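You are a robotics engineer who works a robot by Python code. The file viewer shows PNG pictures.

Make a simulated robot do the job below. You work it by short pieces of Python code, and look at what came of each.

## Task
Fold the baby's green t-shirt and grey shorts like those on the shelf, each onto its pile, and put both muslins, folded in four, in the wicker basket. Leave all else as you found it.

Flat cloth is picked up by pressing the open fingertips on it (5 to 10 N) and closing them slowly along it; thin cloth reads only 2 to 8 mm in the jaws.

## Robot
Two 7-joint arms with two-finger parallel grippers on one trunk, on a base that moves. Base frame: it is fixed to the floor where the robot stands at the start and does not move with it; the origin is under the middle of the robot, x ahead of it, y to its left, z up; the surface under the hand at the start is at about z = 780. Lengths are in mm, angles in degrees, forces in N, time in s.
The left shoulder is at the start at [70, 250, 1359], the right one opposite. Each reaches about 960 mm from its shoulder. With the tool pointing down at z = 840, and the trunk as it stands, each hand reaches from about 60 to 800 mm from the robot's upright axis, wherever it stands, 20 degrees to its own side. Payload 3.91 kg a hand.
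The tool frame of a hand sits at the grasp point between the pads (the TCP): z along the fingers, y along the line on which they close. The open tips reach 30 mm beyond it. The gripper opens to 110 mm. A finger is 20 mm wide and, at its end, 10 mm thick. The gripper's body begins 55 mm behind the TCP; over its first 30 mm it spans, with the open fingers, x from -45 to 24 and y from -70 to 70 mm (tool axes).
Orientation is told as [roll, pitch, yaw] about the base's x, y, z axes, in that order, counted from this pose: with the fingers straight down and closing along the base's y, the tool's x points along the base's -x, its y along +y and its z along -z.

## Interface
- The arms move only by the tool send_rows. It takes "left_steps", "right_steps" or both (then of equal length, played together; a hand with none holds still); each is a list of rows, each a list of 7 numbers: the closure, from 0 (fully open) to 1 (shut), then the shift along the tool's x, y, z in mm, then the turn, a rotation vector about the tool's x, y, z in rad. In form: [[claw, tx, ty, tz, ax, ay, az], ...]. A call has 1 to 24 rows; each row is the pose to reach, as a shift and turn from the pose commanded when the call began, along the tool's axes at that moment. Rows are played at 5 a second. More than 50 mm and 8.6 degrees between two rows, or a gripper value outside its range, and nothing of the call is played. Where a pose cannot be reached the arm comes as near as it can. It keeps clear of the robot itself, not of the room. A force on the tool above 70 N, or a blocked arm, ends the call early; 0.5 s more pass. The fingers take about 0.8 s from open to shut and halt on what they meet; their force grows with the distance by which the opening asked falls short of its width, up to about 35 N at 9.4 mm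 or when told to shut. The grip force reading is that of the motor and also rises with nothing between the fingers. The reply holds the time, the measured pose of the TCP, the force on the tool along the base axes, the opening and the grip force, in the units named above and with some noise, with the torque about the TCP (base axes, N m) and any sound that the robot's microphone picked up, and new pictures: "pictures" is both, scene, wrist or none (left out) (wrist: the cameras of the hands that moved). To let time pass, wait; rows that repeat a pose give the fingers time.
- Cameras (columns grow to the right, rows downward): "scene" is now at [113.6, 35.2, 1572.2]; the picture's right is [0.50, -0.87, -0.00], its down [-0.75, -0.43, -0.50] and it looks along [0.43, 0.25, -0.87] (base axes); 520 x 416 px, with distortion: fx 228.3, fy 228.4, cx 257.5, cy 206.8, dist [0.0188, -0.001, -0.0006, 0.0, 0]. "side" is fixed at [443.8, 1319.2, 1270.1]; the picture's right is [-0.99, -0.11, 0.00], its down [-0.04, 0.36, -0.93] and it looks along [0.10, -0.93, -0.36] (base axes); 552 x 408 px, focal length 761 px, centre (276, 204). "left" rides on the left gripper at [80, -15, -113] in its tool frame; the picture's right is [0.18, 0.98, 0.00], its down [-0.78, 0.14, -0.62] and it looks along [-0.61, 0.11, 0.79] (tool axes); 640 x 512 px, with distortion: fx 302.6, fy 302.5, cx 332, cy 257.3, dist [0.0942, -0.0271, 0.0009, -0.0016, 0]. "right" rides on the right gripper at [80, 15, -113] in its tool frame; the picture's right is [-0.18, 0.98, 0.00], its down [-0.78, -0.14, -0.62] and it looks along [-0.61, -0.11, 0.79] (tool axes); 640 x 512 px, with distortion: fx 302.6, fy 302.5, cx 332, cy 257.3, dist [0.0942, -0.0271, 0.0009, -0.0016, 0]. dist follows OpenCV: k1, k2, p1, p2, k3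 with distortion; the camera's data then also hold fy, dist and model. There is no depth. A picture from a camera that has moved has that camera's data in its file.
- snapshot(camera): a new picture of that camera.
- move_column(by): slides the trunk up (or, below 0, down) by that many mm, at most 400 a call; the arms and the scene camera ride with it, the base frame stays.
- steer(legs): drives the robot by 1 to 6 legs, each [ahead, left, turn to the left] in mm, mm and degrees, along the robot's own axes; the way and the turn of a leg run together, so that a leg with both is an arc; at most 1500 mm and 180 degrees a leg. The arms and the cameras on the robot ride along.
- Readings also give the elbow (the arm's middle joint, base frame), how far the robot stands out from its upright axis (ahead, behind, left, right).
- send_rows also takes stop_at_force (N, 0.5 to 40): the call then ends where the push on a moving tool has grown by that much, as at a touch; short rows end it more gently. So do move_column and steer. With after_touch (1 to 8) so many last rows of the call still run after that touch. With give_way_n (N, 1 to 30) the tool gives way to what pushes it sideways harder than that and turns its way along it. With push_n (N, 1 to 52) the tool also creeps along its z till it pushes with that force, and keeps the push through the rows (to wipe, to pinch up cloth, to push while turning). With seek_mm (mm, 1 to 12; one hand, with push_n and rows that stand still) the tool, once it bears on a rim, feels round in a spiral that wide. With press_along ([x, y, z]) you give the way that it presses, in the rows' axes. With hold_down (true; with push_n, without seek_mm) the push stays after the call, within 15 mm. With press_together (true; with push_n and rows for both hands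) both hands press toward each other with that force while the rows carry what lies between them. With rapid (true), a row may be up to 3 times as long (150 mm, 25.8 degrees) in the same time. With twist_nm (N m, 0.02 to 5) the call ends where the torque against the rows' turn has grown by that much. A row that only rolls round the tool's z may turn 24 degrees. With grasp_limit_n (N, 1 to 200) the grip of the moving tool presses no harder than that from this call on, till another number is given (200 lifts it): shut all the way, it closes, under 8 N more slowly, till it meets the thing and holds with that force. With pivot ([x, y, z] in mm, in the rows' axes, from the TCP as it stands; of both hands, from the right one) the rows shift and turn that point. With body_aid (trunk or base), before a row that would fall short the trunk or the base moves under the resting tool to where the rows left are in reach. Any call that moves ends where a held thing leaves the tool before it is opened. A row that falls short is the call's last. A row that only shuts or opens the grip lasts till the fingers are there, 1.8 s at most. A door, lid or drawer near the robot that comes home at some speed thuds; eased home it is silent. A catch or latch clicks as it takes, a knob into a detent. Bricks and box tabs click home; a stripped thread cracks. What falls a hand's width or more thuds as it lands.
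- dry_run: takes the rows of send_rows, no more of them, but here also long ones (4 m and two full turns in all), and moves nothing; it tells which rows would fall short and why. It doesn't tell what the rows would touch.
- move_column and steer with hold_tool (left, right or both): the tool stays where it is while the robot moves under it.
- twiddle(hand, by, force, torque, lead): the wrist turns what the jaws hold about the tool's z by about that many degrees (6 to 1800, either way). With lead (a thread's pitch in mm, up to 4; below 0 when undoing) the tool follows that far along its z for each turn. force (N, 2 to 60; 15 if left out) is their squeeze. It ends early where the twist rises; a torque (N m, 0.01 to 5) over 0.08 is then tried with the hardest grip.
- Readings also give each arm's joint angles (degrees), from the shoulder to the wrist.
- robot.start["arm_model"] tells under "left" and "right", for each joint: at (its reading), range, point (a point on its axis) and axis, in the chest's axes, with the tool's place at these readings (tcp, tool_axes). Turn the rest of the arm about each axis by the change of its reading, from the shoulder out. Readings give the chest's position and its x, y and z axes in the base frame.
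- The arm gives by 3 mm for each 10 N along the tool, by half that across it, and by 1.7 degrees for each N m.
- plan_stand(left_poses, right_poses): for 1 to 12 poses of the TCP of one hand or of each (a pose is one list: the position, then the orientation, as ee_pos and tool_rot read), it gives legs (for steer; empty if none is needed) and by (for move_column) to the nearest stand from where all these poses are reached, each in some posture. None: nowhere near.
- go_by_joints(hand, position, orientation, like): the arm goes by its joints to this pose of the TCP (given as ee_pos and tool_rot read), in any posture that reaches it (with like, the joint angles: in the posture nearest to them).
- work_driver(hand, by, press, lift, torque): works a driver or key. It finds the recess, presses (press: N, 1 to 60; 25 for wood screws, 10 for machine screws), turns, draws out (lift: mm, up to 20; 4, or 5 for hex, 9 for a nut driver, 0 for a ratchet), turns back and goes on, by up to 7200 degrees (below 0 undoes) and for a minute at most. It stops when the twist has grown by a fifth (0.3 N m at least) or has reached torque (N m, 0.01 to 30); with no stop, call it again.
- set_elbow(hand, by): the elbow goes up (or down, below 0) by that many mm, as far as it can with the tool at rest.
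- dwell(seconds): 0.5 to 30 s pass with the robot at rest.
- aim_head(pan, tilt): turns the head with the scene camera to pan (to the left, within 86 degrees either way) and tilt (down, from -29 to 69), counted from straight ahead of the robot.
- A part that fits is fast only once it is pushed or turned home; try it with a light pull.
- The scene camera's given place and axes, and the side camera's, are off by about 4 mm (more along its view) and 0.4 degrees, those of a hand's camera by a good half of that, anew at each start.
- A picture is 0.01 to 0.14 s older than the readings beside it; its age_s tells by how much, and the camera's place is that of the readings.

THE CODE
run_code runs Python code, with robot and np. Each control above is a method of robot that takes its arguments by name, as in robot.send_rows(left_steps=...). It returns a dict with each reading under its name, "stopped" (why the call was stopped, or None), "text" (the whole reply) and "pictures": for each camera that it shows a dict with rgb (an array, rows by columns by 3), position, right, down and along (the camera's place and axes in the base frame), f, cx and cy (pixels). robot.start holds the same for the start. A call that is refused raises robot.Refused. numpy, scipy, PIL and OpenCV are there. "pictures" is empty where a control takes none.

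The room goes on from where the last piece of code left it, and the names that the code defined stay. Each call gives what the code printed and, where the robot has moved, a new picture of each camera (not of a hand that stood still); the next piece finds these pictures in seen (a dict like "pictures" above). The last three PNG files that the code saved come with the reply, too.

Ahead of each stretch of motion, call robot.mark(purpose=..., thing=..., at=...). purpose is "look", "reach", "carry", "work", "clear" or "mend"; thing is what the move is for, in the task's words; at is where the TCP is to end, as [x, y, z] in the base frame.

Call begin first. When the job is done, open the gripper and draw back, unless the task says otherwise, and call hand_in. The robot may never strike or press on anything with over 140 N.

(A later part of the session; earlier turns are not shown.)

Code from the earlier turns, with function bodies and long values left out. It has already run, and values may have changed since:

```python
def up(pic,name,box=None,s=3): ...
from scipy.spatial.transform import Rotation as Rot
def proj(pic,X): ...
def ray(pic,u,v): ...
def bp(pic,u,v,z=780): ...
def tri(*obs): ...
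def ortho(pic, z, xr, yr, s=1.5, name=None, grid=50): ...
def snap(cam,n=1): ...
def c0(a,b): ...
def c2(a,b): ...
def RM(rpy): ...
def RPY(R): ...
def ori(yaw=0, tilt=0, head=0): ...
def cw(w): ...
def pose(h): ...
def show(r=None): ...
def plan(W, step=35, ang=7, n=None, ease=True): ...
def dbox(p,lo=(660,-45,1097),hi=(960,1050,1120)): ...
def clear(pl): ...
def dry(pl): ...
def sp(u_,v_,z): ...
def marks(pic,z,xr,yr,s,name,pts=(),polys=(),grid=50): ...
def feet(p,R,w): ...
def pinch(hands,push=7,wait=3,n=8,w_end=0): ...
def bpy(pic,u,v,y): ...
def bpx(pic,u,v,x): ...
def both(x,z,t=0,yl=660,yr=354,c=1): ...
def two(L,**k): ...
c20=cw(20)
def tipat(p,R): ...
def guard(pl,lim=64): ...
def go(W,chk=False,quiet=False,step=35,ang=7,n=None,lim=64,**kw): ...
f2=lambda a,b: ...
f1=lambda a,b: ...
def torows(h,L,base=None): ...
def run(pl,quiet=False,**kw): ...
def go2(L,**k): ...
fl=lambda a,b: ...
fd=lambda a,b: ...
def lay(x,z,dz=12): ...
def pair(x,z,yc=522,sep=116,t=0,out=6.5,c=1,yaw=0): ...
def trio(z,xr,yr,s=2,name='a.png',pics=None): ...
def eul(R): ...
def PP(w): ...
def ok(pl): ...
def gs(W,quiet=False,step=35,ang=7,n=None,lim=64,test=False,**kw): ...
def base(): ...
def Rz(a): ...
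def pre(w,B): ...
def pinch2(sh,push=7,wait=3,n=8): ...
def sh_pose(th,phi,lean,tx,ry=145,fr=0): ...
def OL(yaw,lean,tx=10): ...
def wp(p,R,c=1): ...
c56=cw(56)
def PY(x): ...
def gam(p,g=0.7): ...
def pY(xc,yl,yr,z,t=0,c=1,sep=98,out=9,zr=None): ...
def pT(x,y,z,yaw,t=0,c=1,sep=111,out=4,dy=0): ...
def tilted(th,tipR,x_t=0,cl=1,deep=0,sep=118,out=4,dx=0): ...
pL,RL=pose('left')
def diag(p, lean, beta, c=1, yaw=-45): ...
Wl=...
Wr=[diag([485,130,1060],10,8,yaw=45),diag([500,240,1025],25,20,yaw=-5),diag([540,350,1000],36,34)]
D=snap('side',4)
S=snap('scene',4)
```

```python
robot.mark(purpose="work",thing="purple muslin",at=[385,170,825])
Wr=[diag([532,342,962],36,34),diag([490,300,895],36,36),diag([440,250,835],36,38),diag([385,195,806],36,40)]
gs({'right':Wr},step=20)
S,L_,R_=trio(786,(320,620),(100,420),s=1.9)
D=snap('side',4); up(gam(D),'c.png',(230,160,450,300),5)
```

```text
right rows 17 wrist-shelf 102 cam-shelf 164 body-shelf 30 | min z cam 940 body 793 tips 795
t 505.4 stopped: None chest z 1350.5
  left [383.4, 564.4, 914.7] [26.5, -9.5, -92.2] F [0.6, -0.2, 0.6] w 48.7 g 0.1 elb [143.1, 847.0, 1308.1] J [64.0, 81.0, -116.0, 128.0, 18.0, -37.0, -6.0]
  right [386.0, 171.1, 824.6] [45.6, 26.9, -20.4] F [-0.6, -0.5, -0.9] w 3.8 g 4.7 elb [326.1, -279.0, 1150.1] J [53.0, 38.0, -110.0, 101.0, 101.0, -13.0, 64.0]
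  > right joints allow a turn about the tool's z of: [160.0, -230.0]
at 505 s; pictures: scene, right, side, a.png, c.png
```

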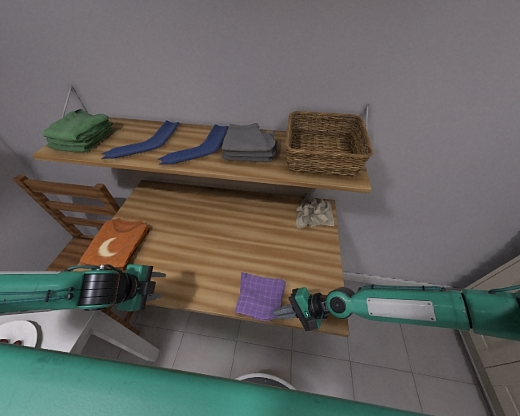

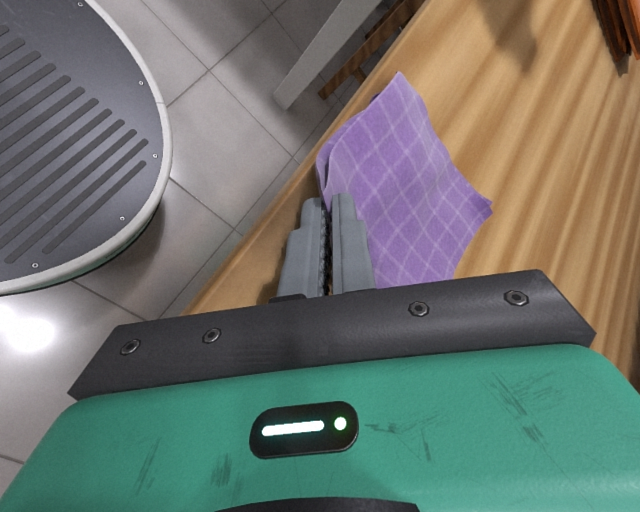

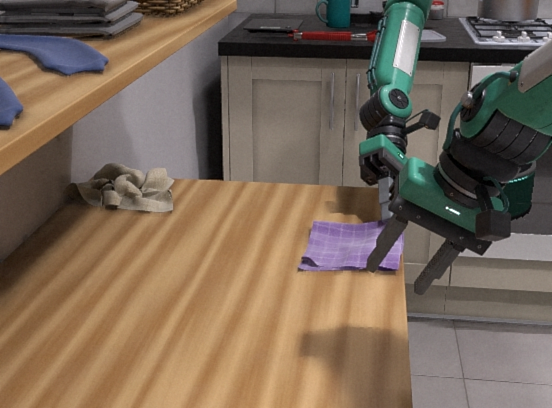

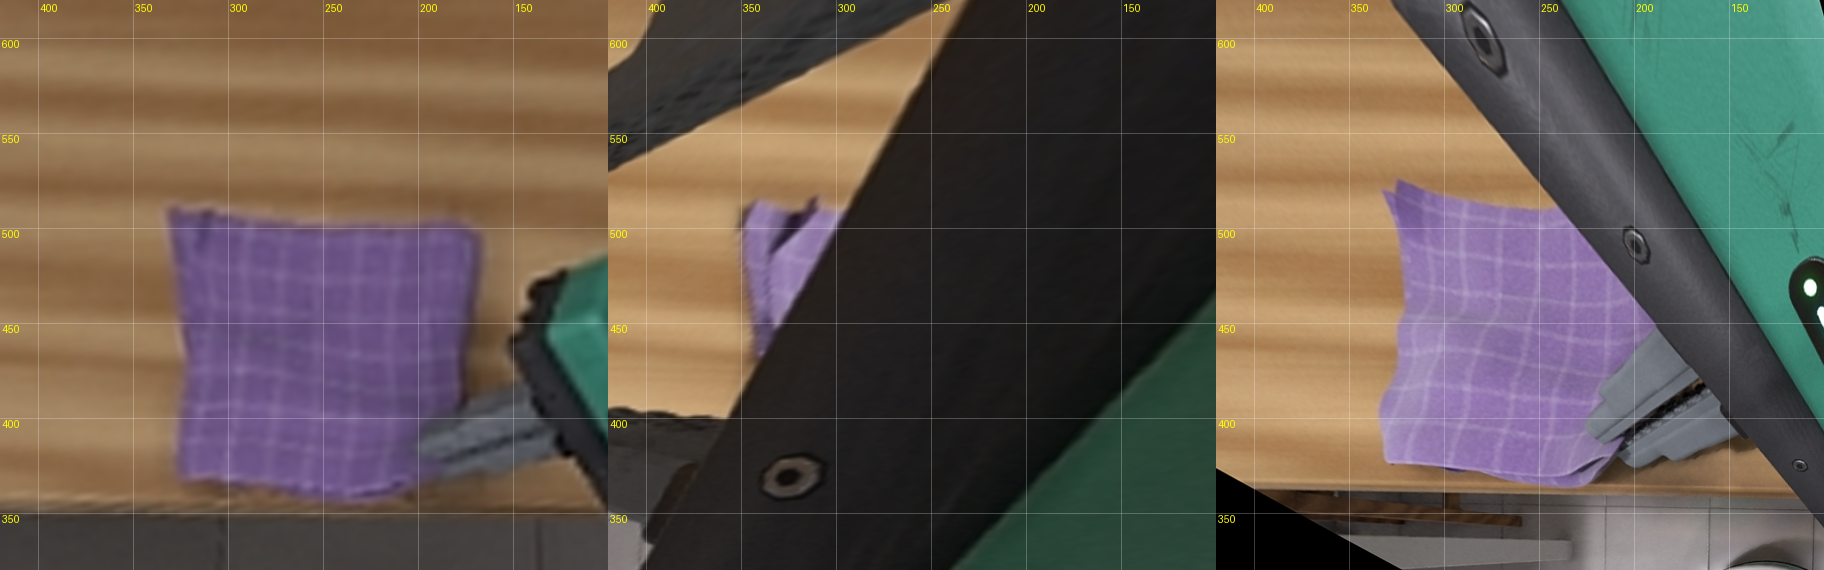

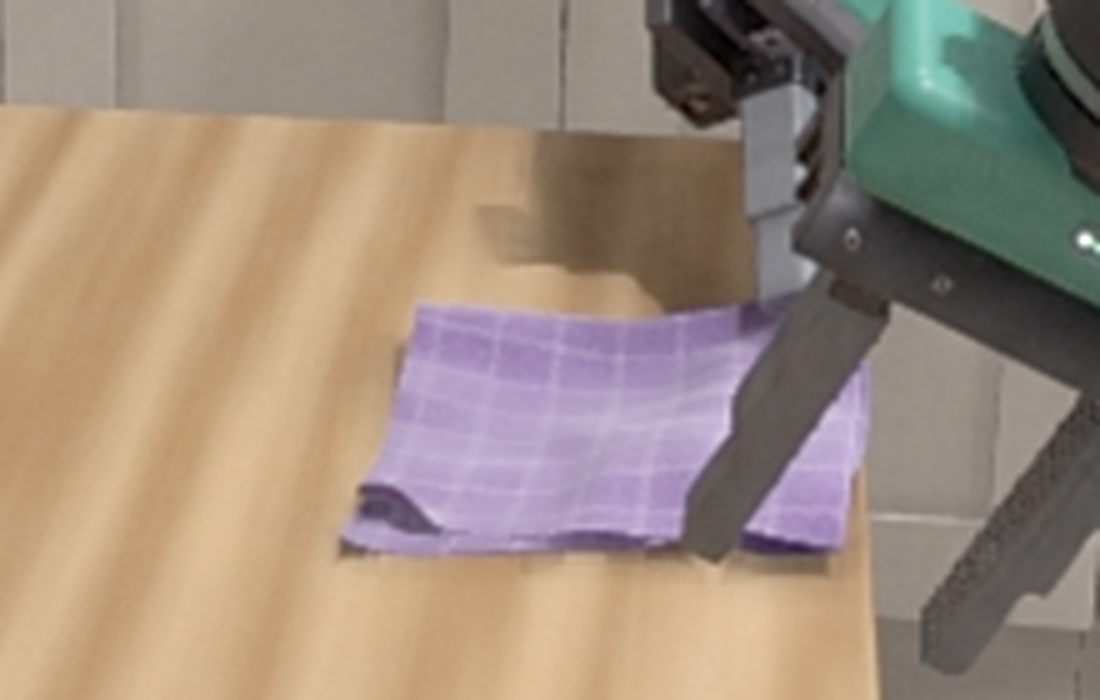

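```python
gs({'right':[diag([349,147,802],36,40)]},step=14)
S,L_,R_=trio(783,(300,560),(80,380),s=2)
D=snap('side',4); up(gam(D),'c.png',(260,160,480,300),5)
```

```text
right rows 6 wrist-shelf 310 cam-shelf 366 body-shelf 262 | min z cam 936 body 789 tips 791
t 507.1 stopped: None chest z 1350.0
  left [383.3, 564.2, 914.8] [26.6, -9.5, -92.2] F [0.5, -0.3, 0.1] w 48.7 g 0.1 elb [143.1, 847.1, 1306.9] J [64.0, 81.0, -116.0, 128.0, 18.0, -37.0, -6.0]
  right [349.9, 123.1, 820.2] [46.3, 26.7, -20.0] F [-0.4, -0.4, -0.4] w 3.8 g 5.2 elb [282.0, -321.0, 1152.1] J [48.0, 46.0, -108.0, 105.0, 104.0, -13.0, 54.0]
  > right joints allow a turn about the tool's z of: [170.0, -230.0]
at 507 s; pictures: scene, right, side, a.png, c.png
```

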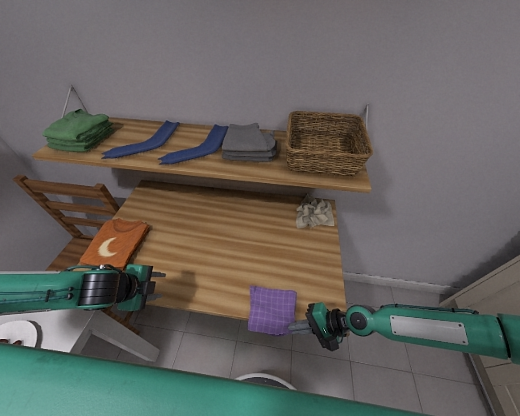

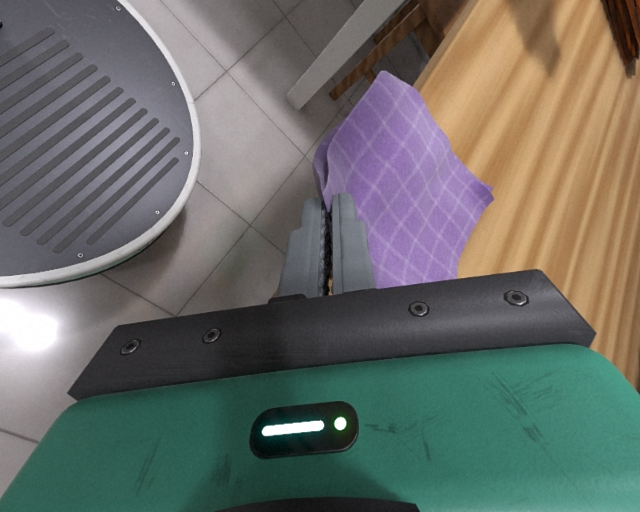

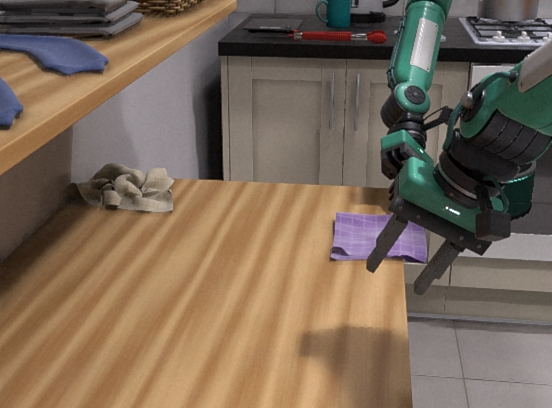

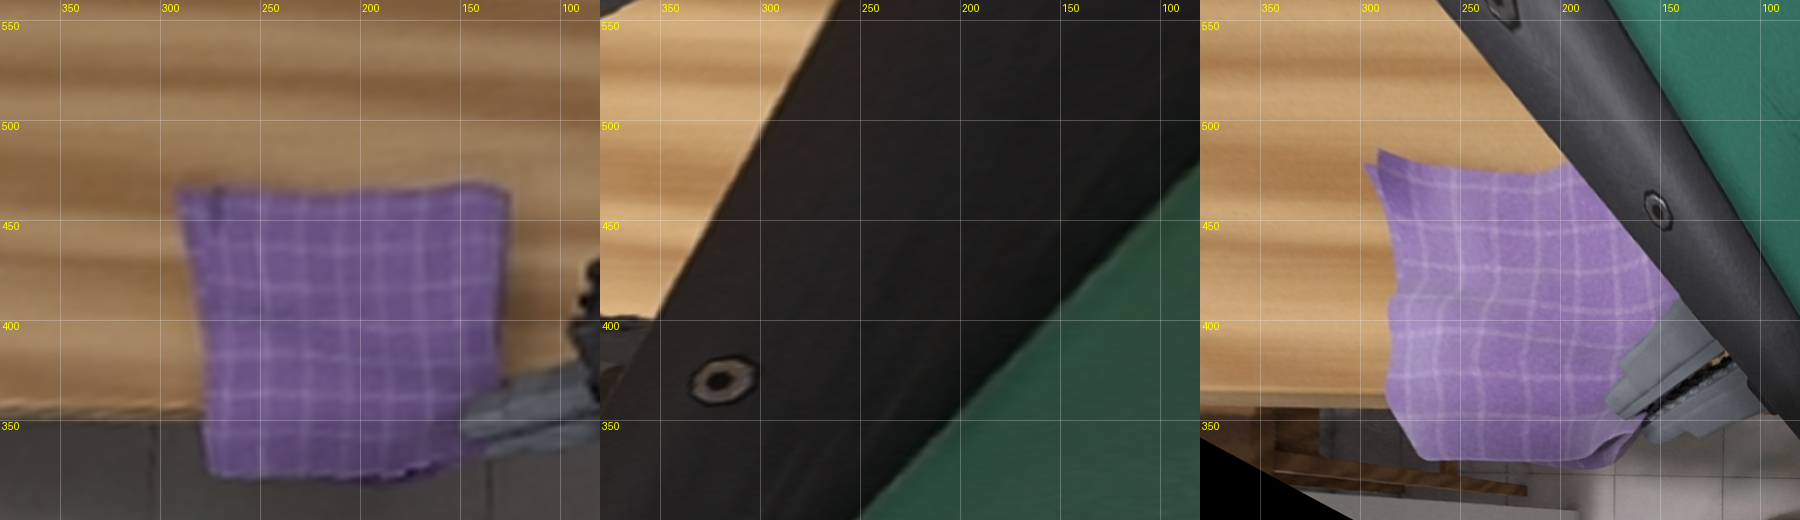

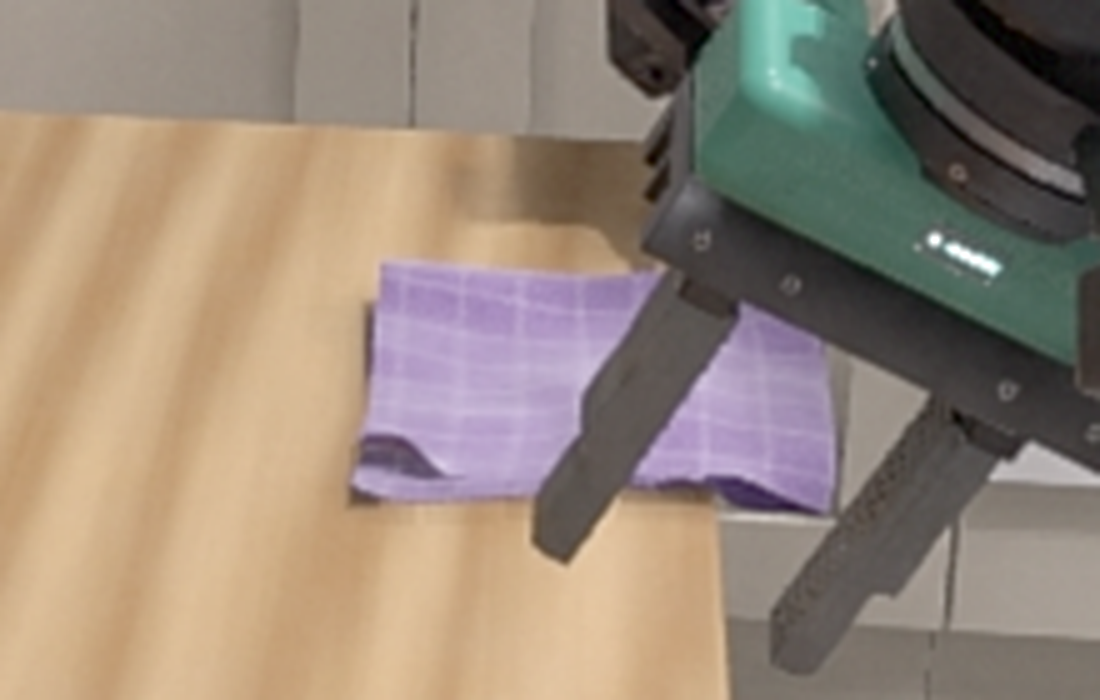

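```python
robot.mark(purpose="reach",thing="purple muslin",at=[333,268,792])
yc=204; k=dict(sep=120,out=8)
Wl=[pair(325,850,yc=330,t=62,c=c56,**k)[0],pair(305,797,yc=yc+10,t=80,c=c56,**k)[0],pair(325,787,yc=yc,t=82,c=c56,**k)[0],pair(361,786,yc=yc,t=82,c=c56,**k)[0]]
gs({'left':Wl},step=28)
D=snap('side',4); up(gam(D),'c.png',(300,180,520,320),5)
up(gam(snap('left',3)),'a.png',(200,40,480,300),3.5)
```

```text
left rows 15 wrist-shelf 377 cam-shelf 364 body-shelf 270 | min z cam 789 body 728 tips 748
t 511.3 stopped: None chest z 1349.4
  left [331.8, 268.9, 789.7] [82.3, -0.9, -98.0] F [0.7, -0.2, 0.0] w 54.8 g 0.0 elb [220.9, 603.1, 1007.9] J [25.0, 24.0, -114.0, 92.0, -65.0, -92.0, 30.0]
  right [349.8, 122.2, 820.6] [46.3, 26.7, -20.0] F [-0.6, -0.5, -0.5] w 3.8 g 5.5 elb [282.9, -321.0, 1151.9] J [48.0, 46.0, -108.0, 105.0, 104.0, -13.0, 54.0]
  > left joints allow a turn about the tool's z of: [220.0, -140.0]
at 511 s; pictures: scene, left, side, c.png, a.png
```

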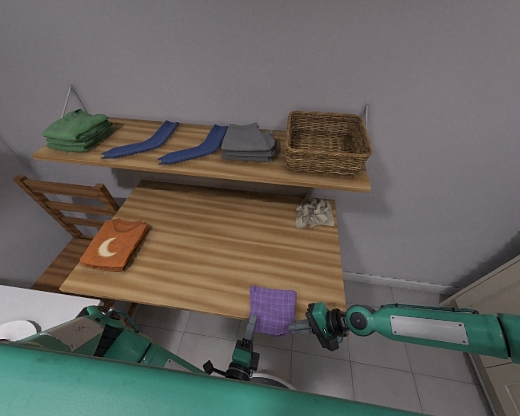

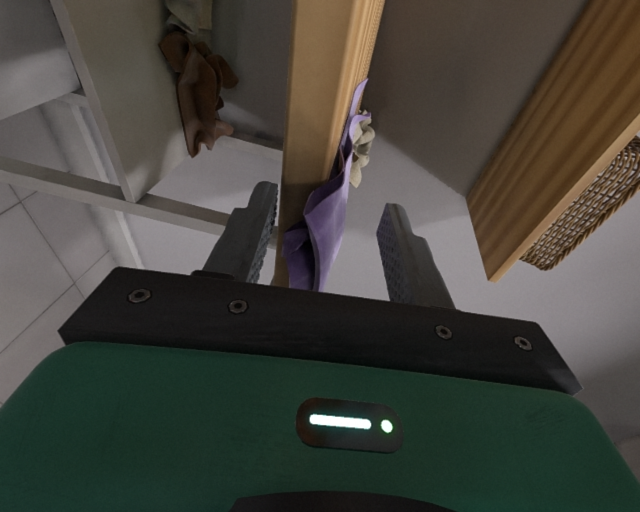

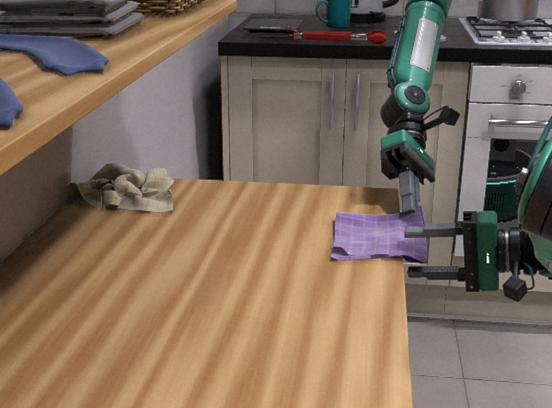

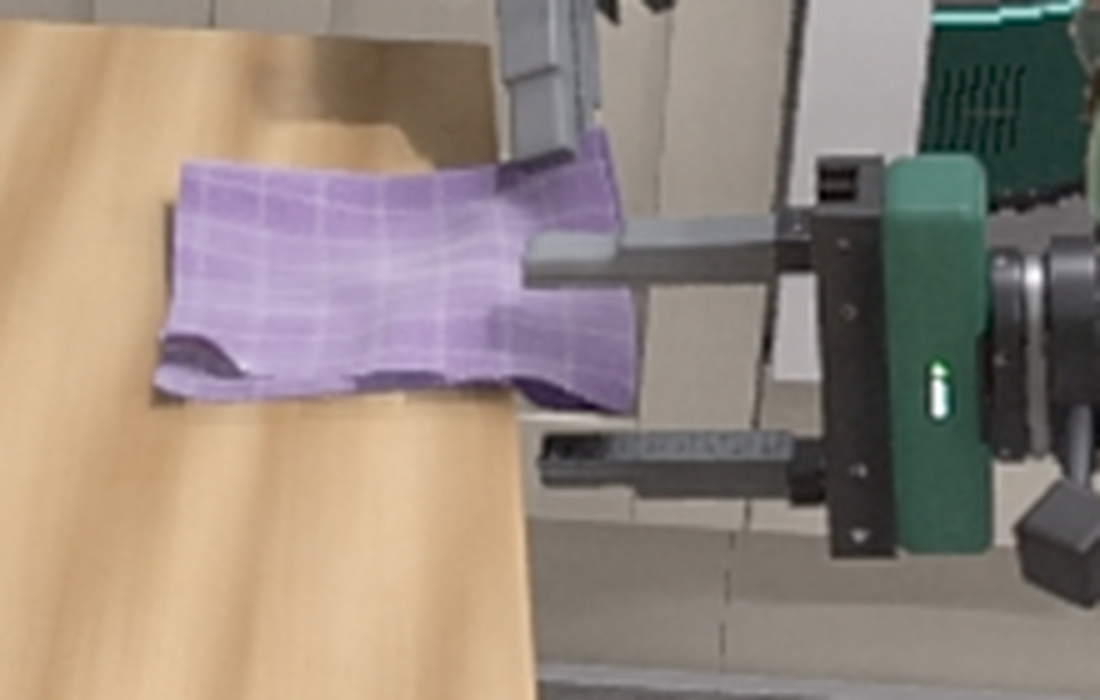

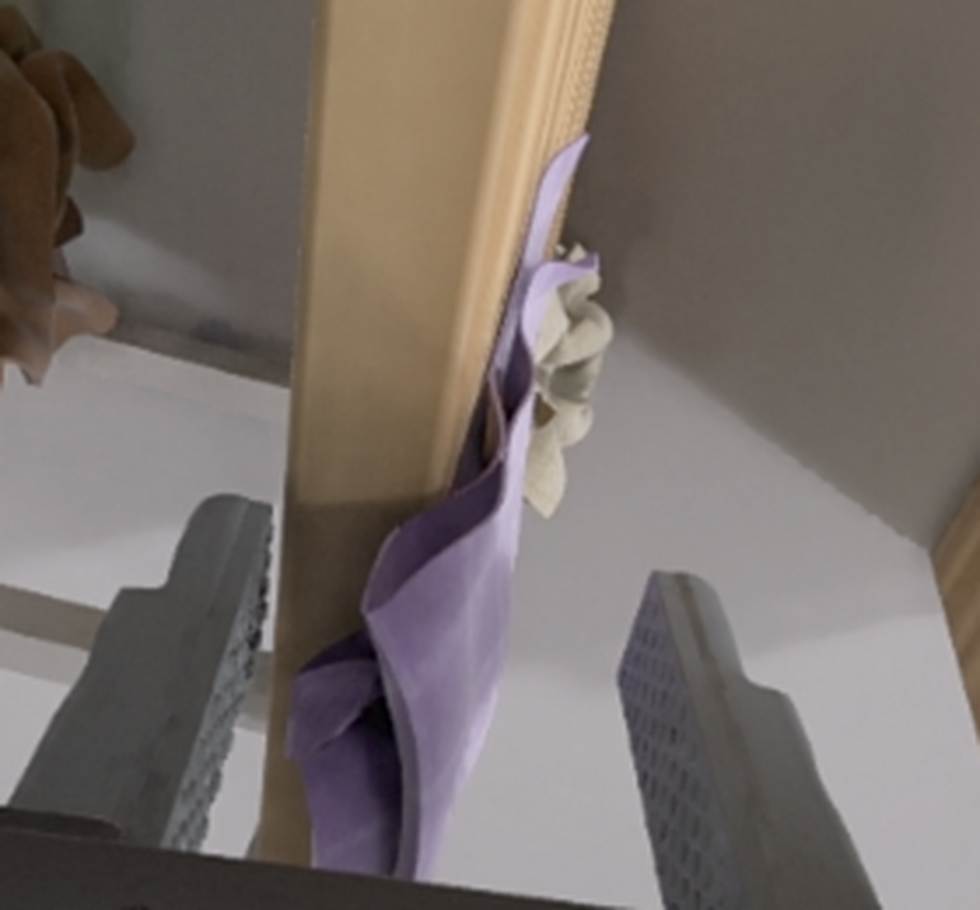

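```python
L_=snap('left',3)
for x in (328,335,345):
    print(x,'upper',bpx(L_,200+365/3.5,40+610/3.5,x).round(),'lower',bpx(L_,200+295/3.5,40+680/3.5,x).round(),bpx(L_,200+290/3.5,40+755/3.5,x).round())
print('lower at table edge',bpx(L_,200+370/3.5,40+630/3.5,364).round())
```

```text
328 upper [328. 285. 775.] lower [328. 272. 768.] [328. 258. 768.]
335 upper [335. 280. 774.] lower [335. 265. 766.] [335. 250. 766.]
345 upper [345. 272. 773.] lower [345. 256. 764.] [345. 240. 764.]
lower at table edge [364. 253. 771.]
at 511 s; pictures: none, as the robot has not moved
```

```python
yc=196; k=dict(sep=108,out=8)
Wl=[pair(361,786,yc=yc,t=82,c=c56,**k)[0],pair(362,792,yc=yc,t=82,c=cw(42),**k)[0],pair(362.5,799,yc=yc,t=82,c=cw(24),**k)[0],pair(364,797,yc=yc,t=82,c=1,**k)[0],pair(364,797,yc=yc,t=82,c=1,**k)[0]]
gs({'left':Wl},n=11)
robot.mark(purpose="reach",thing="purple muslin",at=[333,138,792])
pR,RR=pose('right')
Wr=[(pR+[0,-1,1],RR,c20),(pR+[0,-32,8],RR,c20),wp([320,95,815],ori(10,48,70),cw(36)),pair(300,795,yc=yc-20,t=72,c=c56,**k)[1],pair(322,787,yc=yc,t=82,c=c56,**k)[1],pair(361,786,yc=yc,t=82,c=c56,**k)[1]]
pl=gs({'right':Wr},step=22,ang=8,test=True)
print([ (np.round(q+30*Q[:,2]).tolist()) for q,Q,c in pl['right']])
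```

```text
left rows 11 wrist-shelf 578 cam-shelf 520 body-shelf 427 | min z cam 789 body 727 tips 748
t 514.1 stopped: None chest z 1349.8
  left [334.3, 253.9, 801.2] [81.9, -1.1, -97.9] F [0.5, 0.1, 0.5] w 3.4 g 35.2 elb [226.0, 594.9, 1007.9] J [25.0, 23.0, -114.0, 94.0, -64.0, -93.0, 28.0]
  right [349.8, 122.2, 820.6] [46.3, 26.7, -20.0] F [-0.4, -0.7, -0.7] w 3.8 g 4.5 elb [281.9, -320.2, 1152.1] J [48.0, 46.0, -108.0, 105.0, 104.0, -13.0, 54.0]
  > left joints allow a turn about the tool's z of: [220.0, -150.0]
right rows 29 wrist-shelf 339 cam-shelf 396 body-shelf 285 | min z cam 789 body 728 tips 748
ok
[[348.0, 145.0, 803.0], [348.0, 129.0, 807.0], [349.0, 112.0, 810.0], [347.0, 107.0, 811.0], [343.0, 103.0, 812.0], [338.0, 100.0, 813.0], [332.0, 98.0, 814.0], [326.0, 96.0, 814.0], [321.0, 95.0, 815.0], [319.0, 94.0, 814.0], [316.0, 93.0, 813.0], [313.0, 92.0, 812.0], [311.0, 91.0, 810.0], [309.0, 91.0, 809.0], [307.0, 91.0, 808.0], [305.0, 92.0, 807.0], [304.0, 93.0, 806.0], [302.0, 94.0, 805.0], [301.0, 96.0, 803.0], [300.0, 99.0, 802.0], [300.0, 102.0, 801.0], [299.0, 106.0, 800.0], [299.0, 110.0, 798.0], [299.0, 115.0, 797.0], [300.0, 121.0, 795.0], [309.0, 134.0, 790.0], [328.0, 142.0, 787.0], [349.0, 142.0, 786.0], [361.0, 142.0, 786.0]]
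at 514 s; pictures: scene, left, side
```

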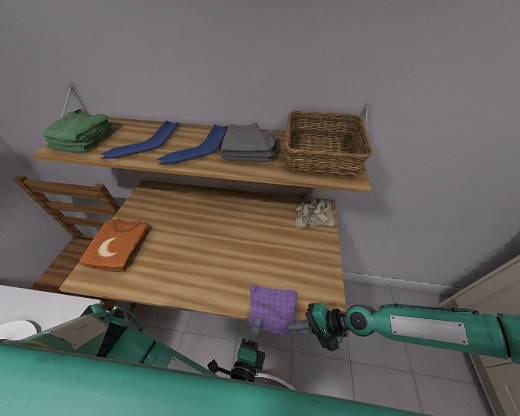

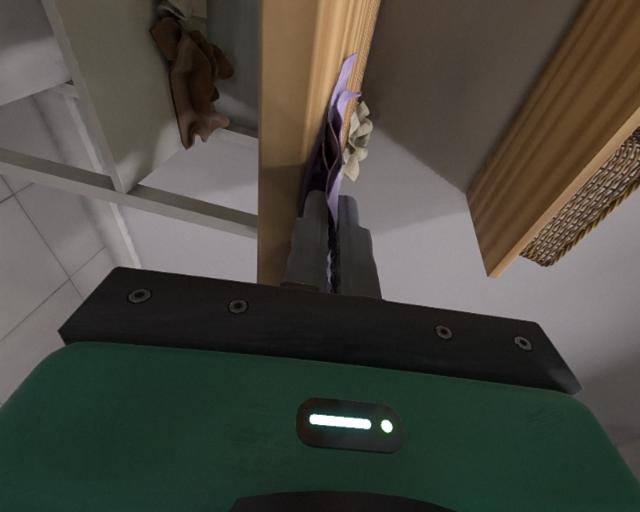

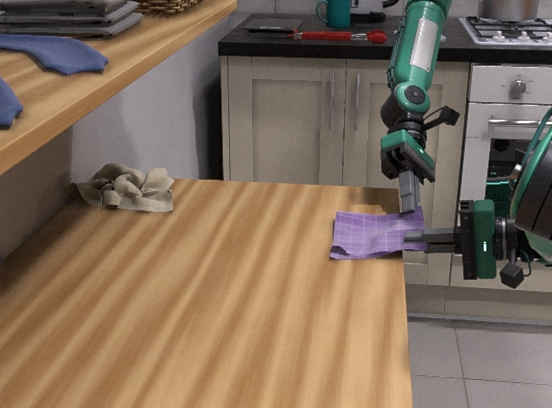

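```python
def tclear(pl):
    out={}
    for h,L in pl.items():
        m=1e9
        for q,Q,c in L:
            pts=[q+Q@[x,y,z] for x in(-45,24) for y in(-70,0,70) for z in(-55,-120)]+[q+Q@[x,y*(55*(1-c)+d),z] for x in(-10,10) for y in(-1,1) for d in (0,10) for z in(30,0)]
            for p in pts:
                dx=max(365-p[0],0); dz=max(p[2]-781,750-p[2],0); m=min(m,np.hypot(dx,dz))
        out[h]=round(m,1)
    return out
Wr=Wr[:-1]
pl=gs({'right':Wr},step=24,ang=8.3,test=True); print(tclear(pl)); assert tclear(pl)['right']>4
run(pl)
S,L_,R_=trio(783,(300,560),(80,380),s=2)
up(gam(R_),'b.png',(180,40,480,300),3.5)
```

```text
right rows 26 wrist-shelf 339 cam-shelf 396 body-shelf 285 | min z cam 790 body 729 tips 749
ok
{'right': np.float64(15.5)}
t 521.1 stopped: None chest z 1350.4
  left [334.3, 254.3, 801.3] [81.9, -1.2, -97.9] F [0.7, -0.2, 0.3] w 3.4 g 35.1 elb [226.0, 594.9, 1007.9] J [25.0, 23.0, -114.0, 94.0, -63.0, -93.0, 28.0]
  right [292.7, 138.9, 791.8] [-82.4, -1.2, 98.0] F [0.0, 1.2, -3.0] w 54.6 g 0.1 elb [126.1, -213.9, 991.8] J [9.0, 28.0, -98.0, 94.0, -79.0, -83.0, 26.0]
  > right joints allow a turn about the tool's z of: [140.0, -200.0]
at 521 s; pictures: scene, right, side, a.png, b.png
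```

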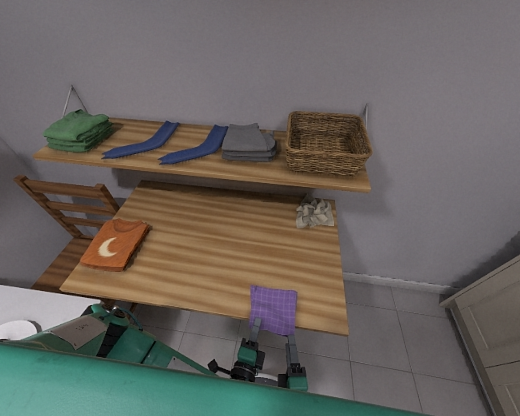

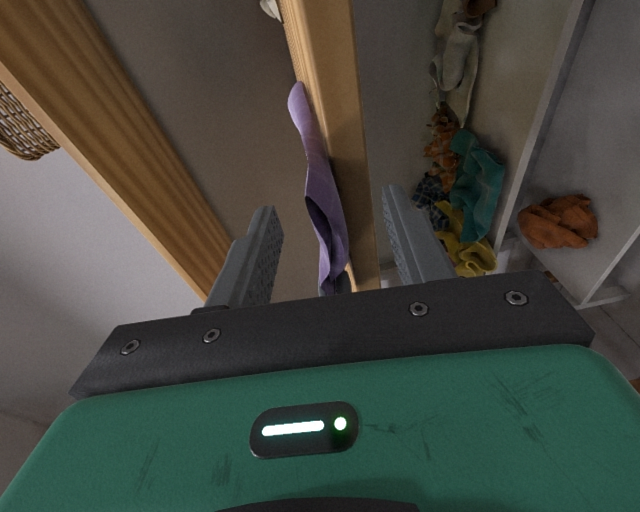

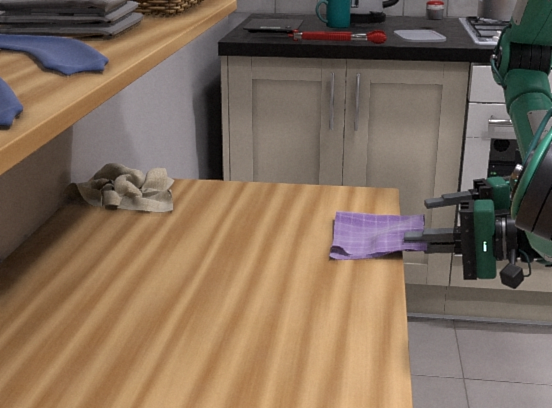

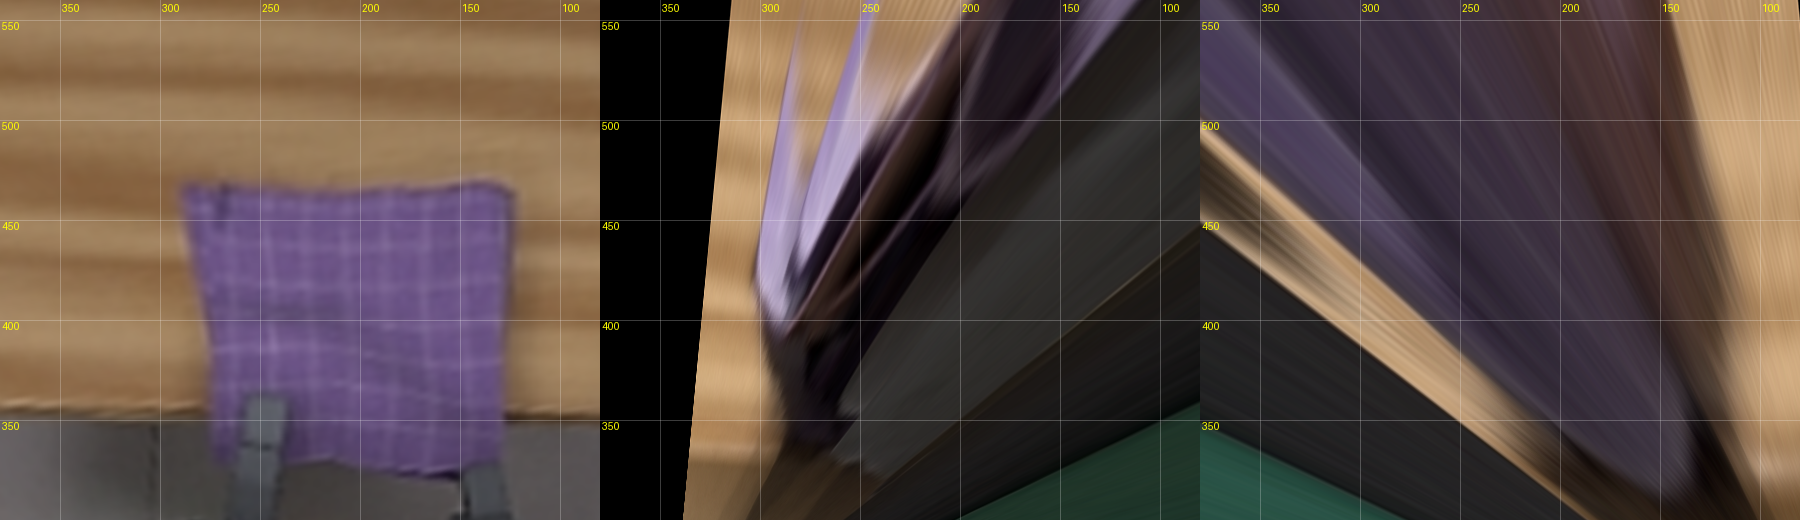

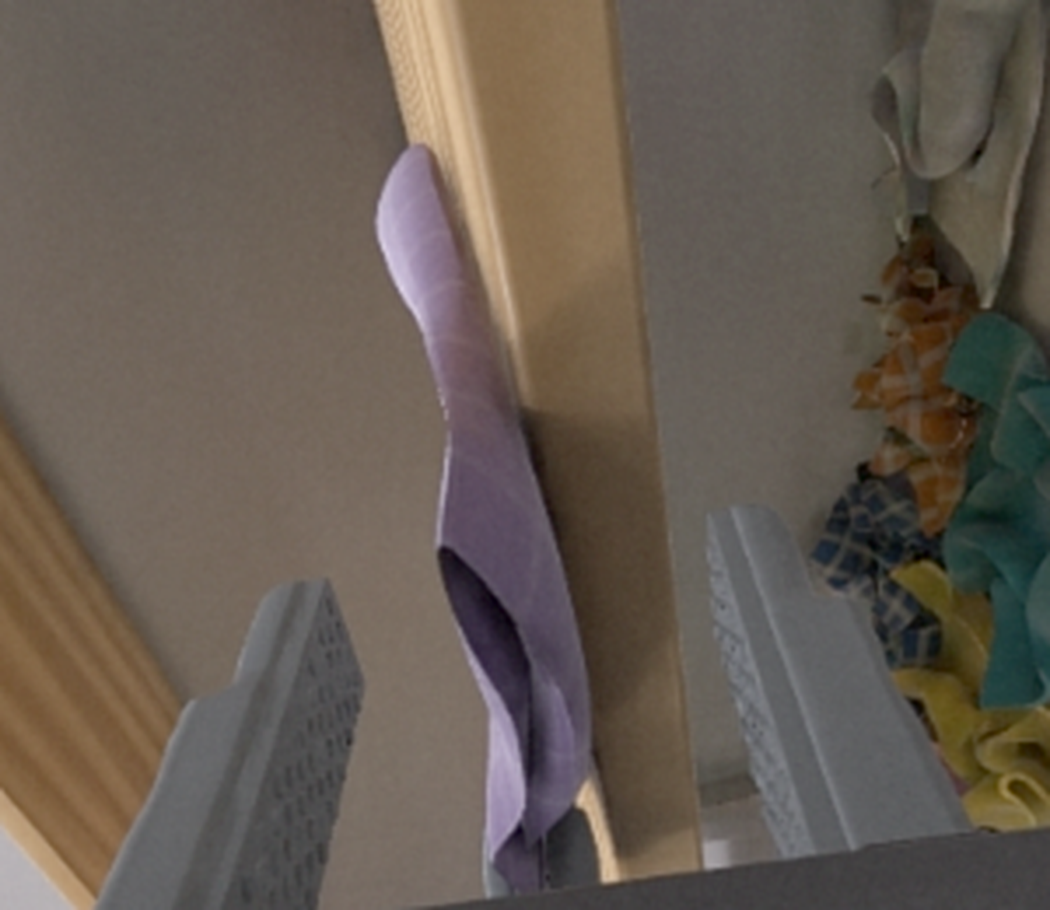

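```python
yc=197; k=dict(sep=106,out=8)
Wr=[pair(359,786,yc=yc,t=82,c=c56,**k)[1],pair(360,792,yc=yc,t=82,c=cw(42),**k)[1],pair(360.5,799,yc=yc,t=82,c=cw(24),**k)[1],pair(362,797,yc=yc,t=82,c=1,**k)[1],pair(362,797,yc=yc,t=82,c=1,**k)[1]]
gs({'right':Wr},n=12)
S=snap('scene',8)
up(gam(S),'a.png',(275,100,385,185),9)
ortho(gam(S),1202,(660,980),(-60,250),2.5,'b.png'); ortho(gam(S),1126,(660,980),(-60,250),2.5,'c.png');
```

```text
right rows 12 wrist-shelf 580 cam-shelf 522 body-shelf 429 | min z cam 789 body 728 tips 748
t 523.6 stopped: None chest z 1350.3
  left [334.3, 254.3, 801.2] [81.9, -1.2, -97.9] F [0.6, -0.2, 0.2] w 3.4 g 34.8 elb [226.0, 594.9, 1007.9] J [25.0, 23.0, -114.0, 94.0, -63.0, -93.0, 28.0]
  right [332.6, 139.8, 801.1] [-81.8, -1.1, 97.9] F [0.1, 1.3, -3.1] w 2.9 g 29.1 elb [142.9, -217.1, 997.0] J [12.0, 28.0, -95.0, 95.0, -75.0, -80.0, 24.0]
  > right joints allow a turn about the tool's z of: [150.0, -220.0]
at 524 s; pictures: scene, right, side, a.png, b.png, c.png
```

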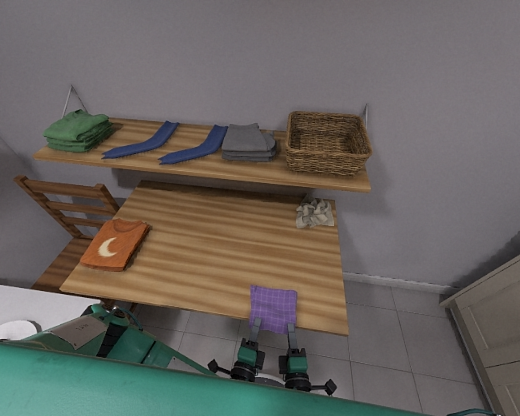

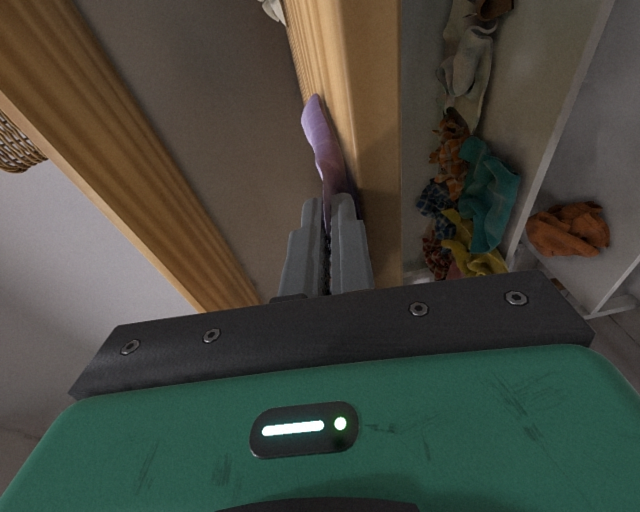

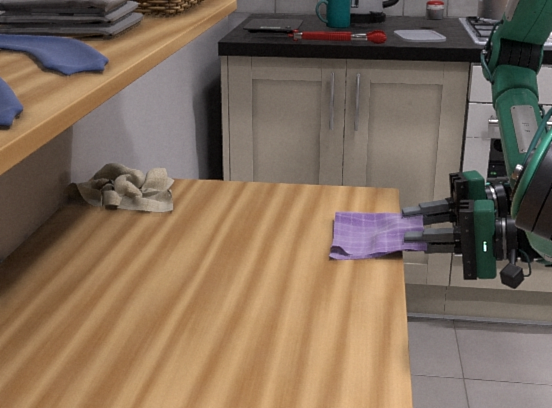

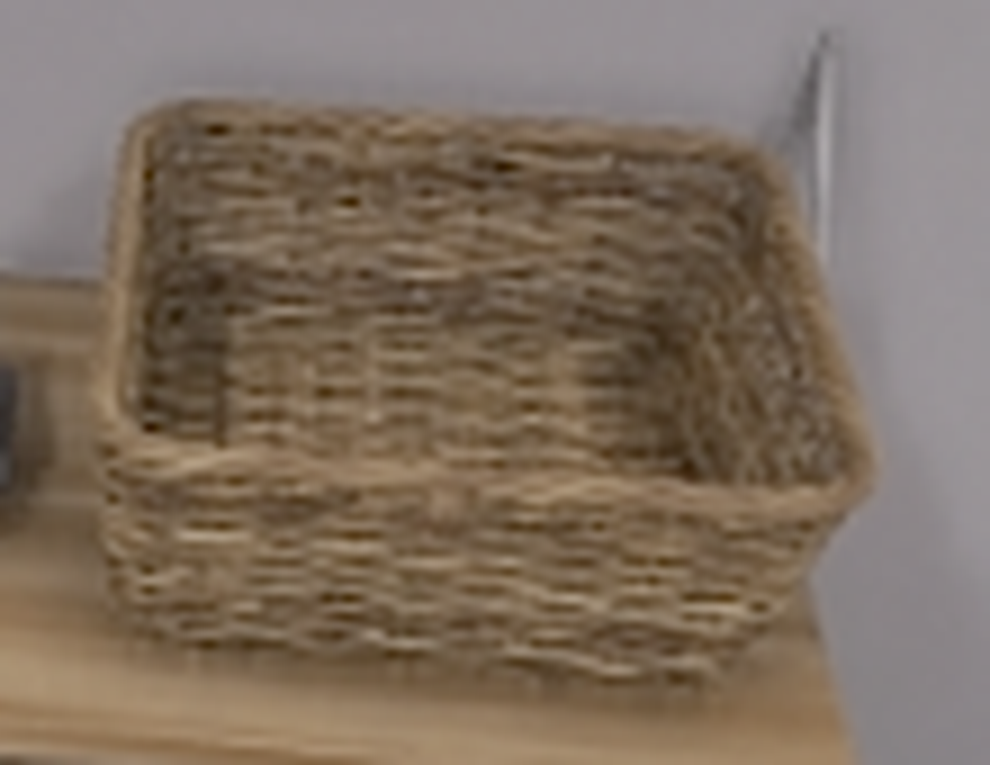

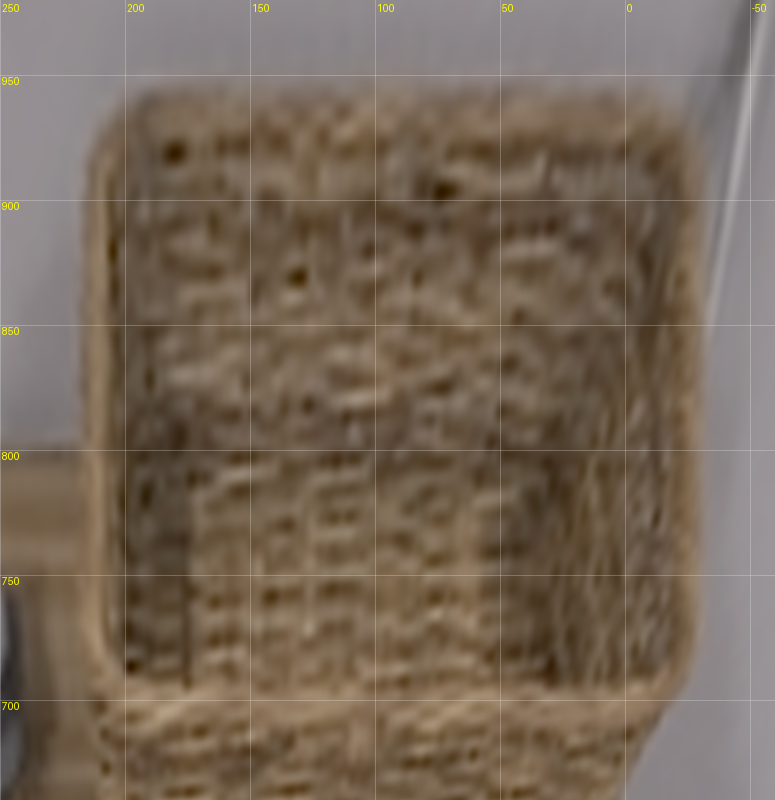

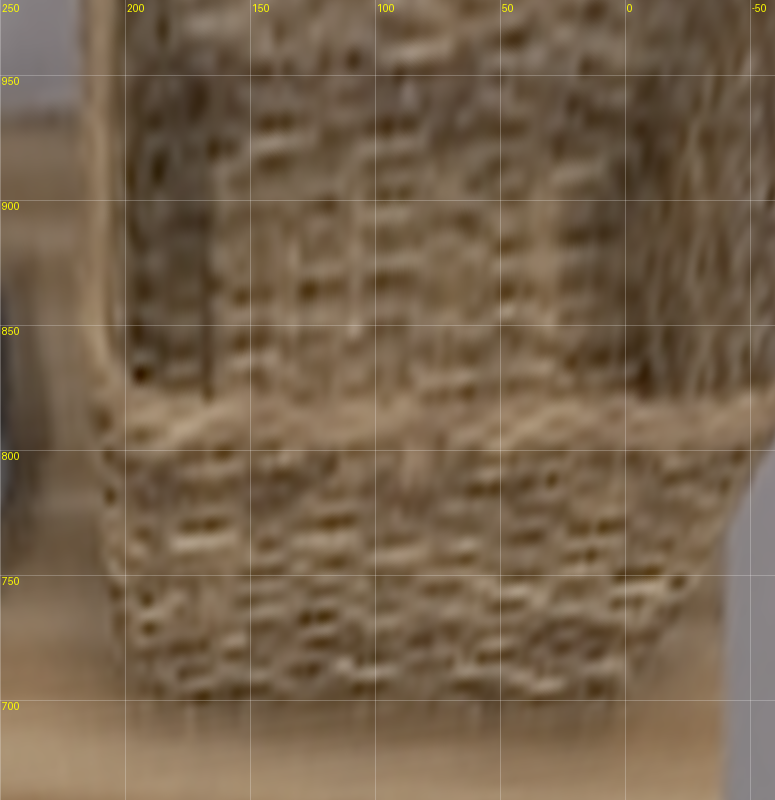

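```python
print('cabinet foot',bp(S,438,312,0).round(),bp(S,490,400,0).round(), 'side',bp(snap('side'),232,250,0).round())
robot.mark(purpose="carry",thing="purple muslin",at=[792,140,1172])
k=dict(sep=105,out=8)
W=[pair(367,845,yc=197,t=74,**k),pair(395,930,yc=199,t=58,**k),pair(490,1090,yc=210,t=42,**k),pair(560,1250,yc=222,t=38,**k),pair(640,1345,yc=234,t=38,**k)]
gs(W,step=34,ang=7)
up(gam(snap('left',3)),'a.png',(180,20,520,300),3); up(gam(snap('right',3)),'b.png',(140,20,480,300),3)
```

```text
cabinet foot [ 787. -879.    0.] [ 366. -971.    0.] side [  919. -1425.     0.]
left rows 21 wrist-shelf 341 cam-shelf 268 body-shelf 189 | min z cam 821 body 758 tips 802
right rows 21 wrist-shelf 341 cam-shelf 268 body-shelf 189 | min z cam 821 body 758 tips 802
t 528.8 stopped: None chest z 1349.4
  left [621.7, 290.8, 1368.8] [38.4, -6.1, -95.0] F [0.4, -0.5, 0.3] w 3.4 g 35.5 elb [431.0, 632.0, 1338.0] J [86.0, 29.0, -58.0, 109.0, 60.0, -100.0, -24.0]
  right [621.5, 177.4, 1368.2] [-38.5, -6.3, 94.9] F [0.4, 1.1, -1.6] w 2.9 g 29.3 elb [448.0, -176.9, 1352.9] J [89.0, 22.0, -63.0, 105.0, 59.0, -100.0, -20.0]
  > left joints allow a turn about the tool's z of: [150.0, -210.0]
  > right joints allow a turn about the tool's z of: [200.0, -160.0]
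at 529 s; pictures: scene, right, left, side, a.png, b.png
```

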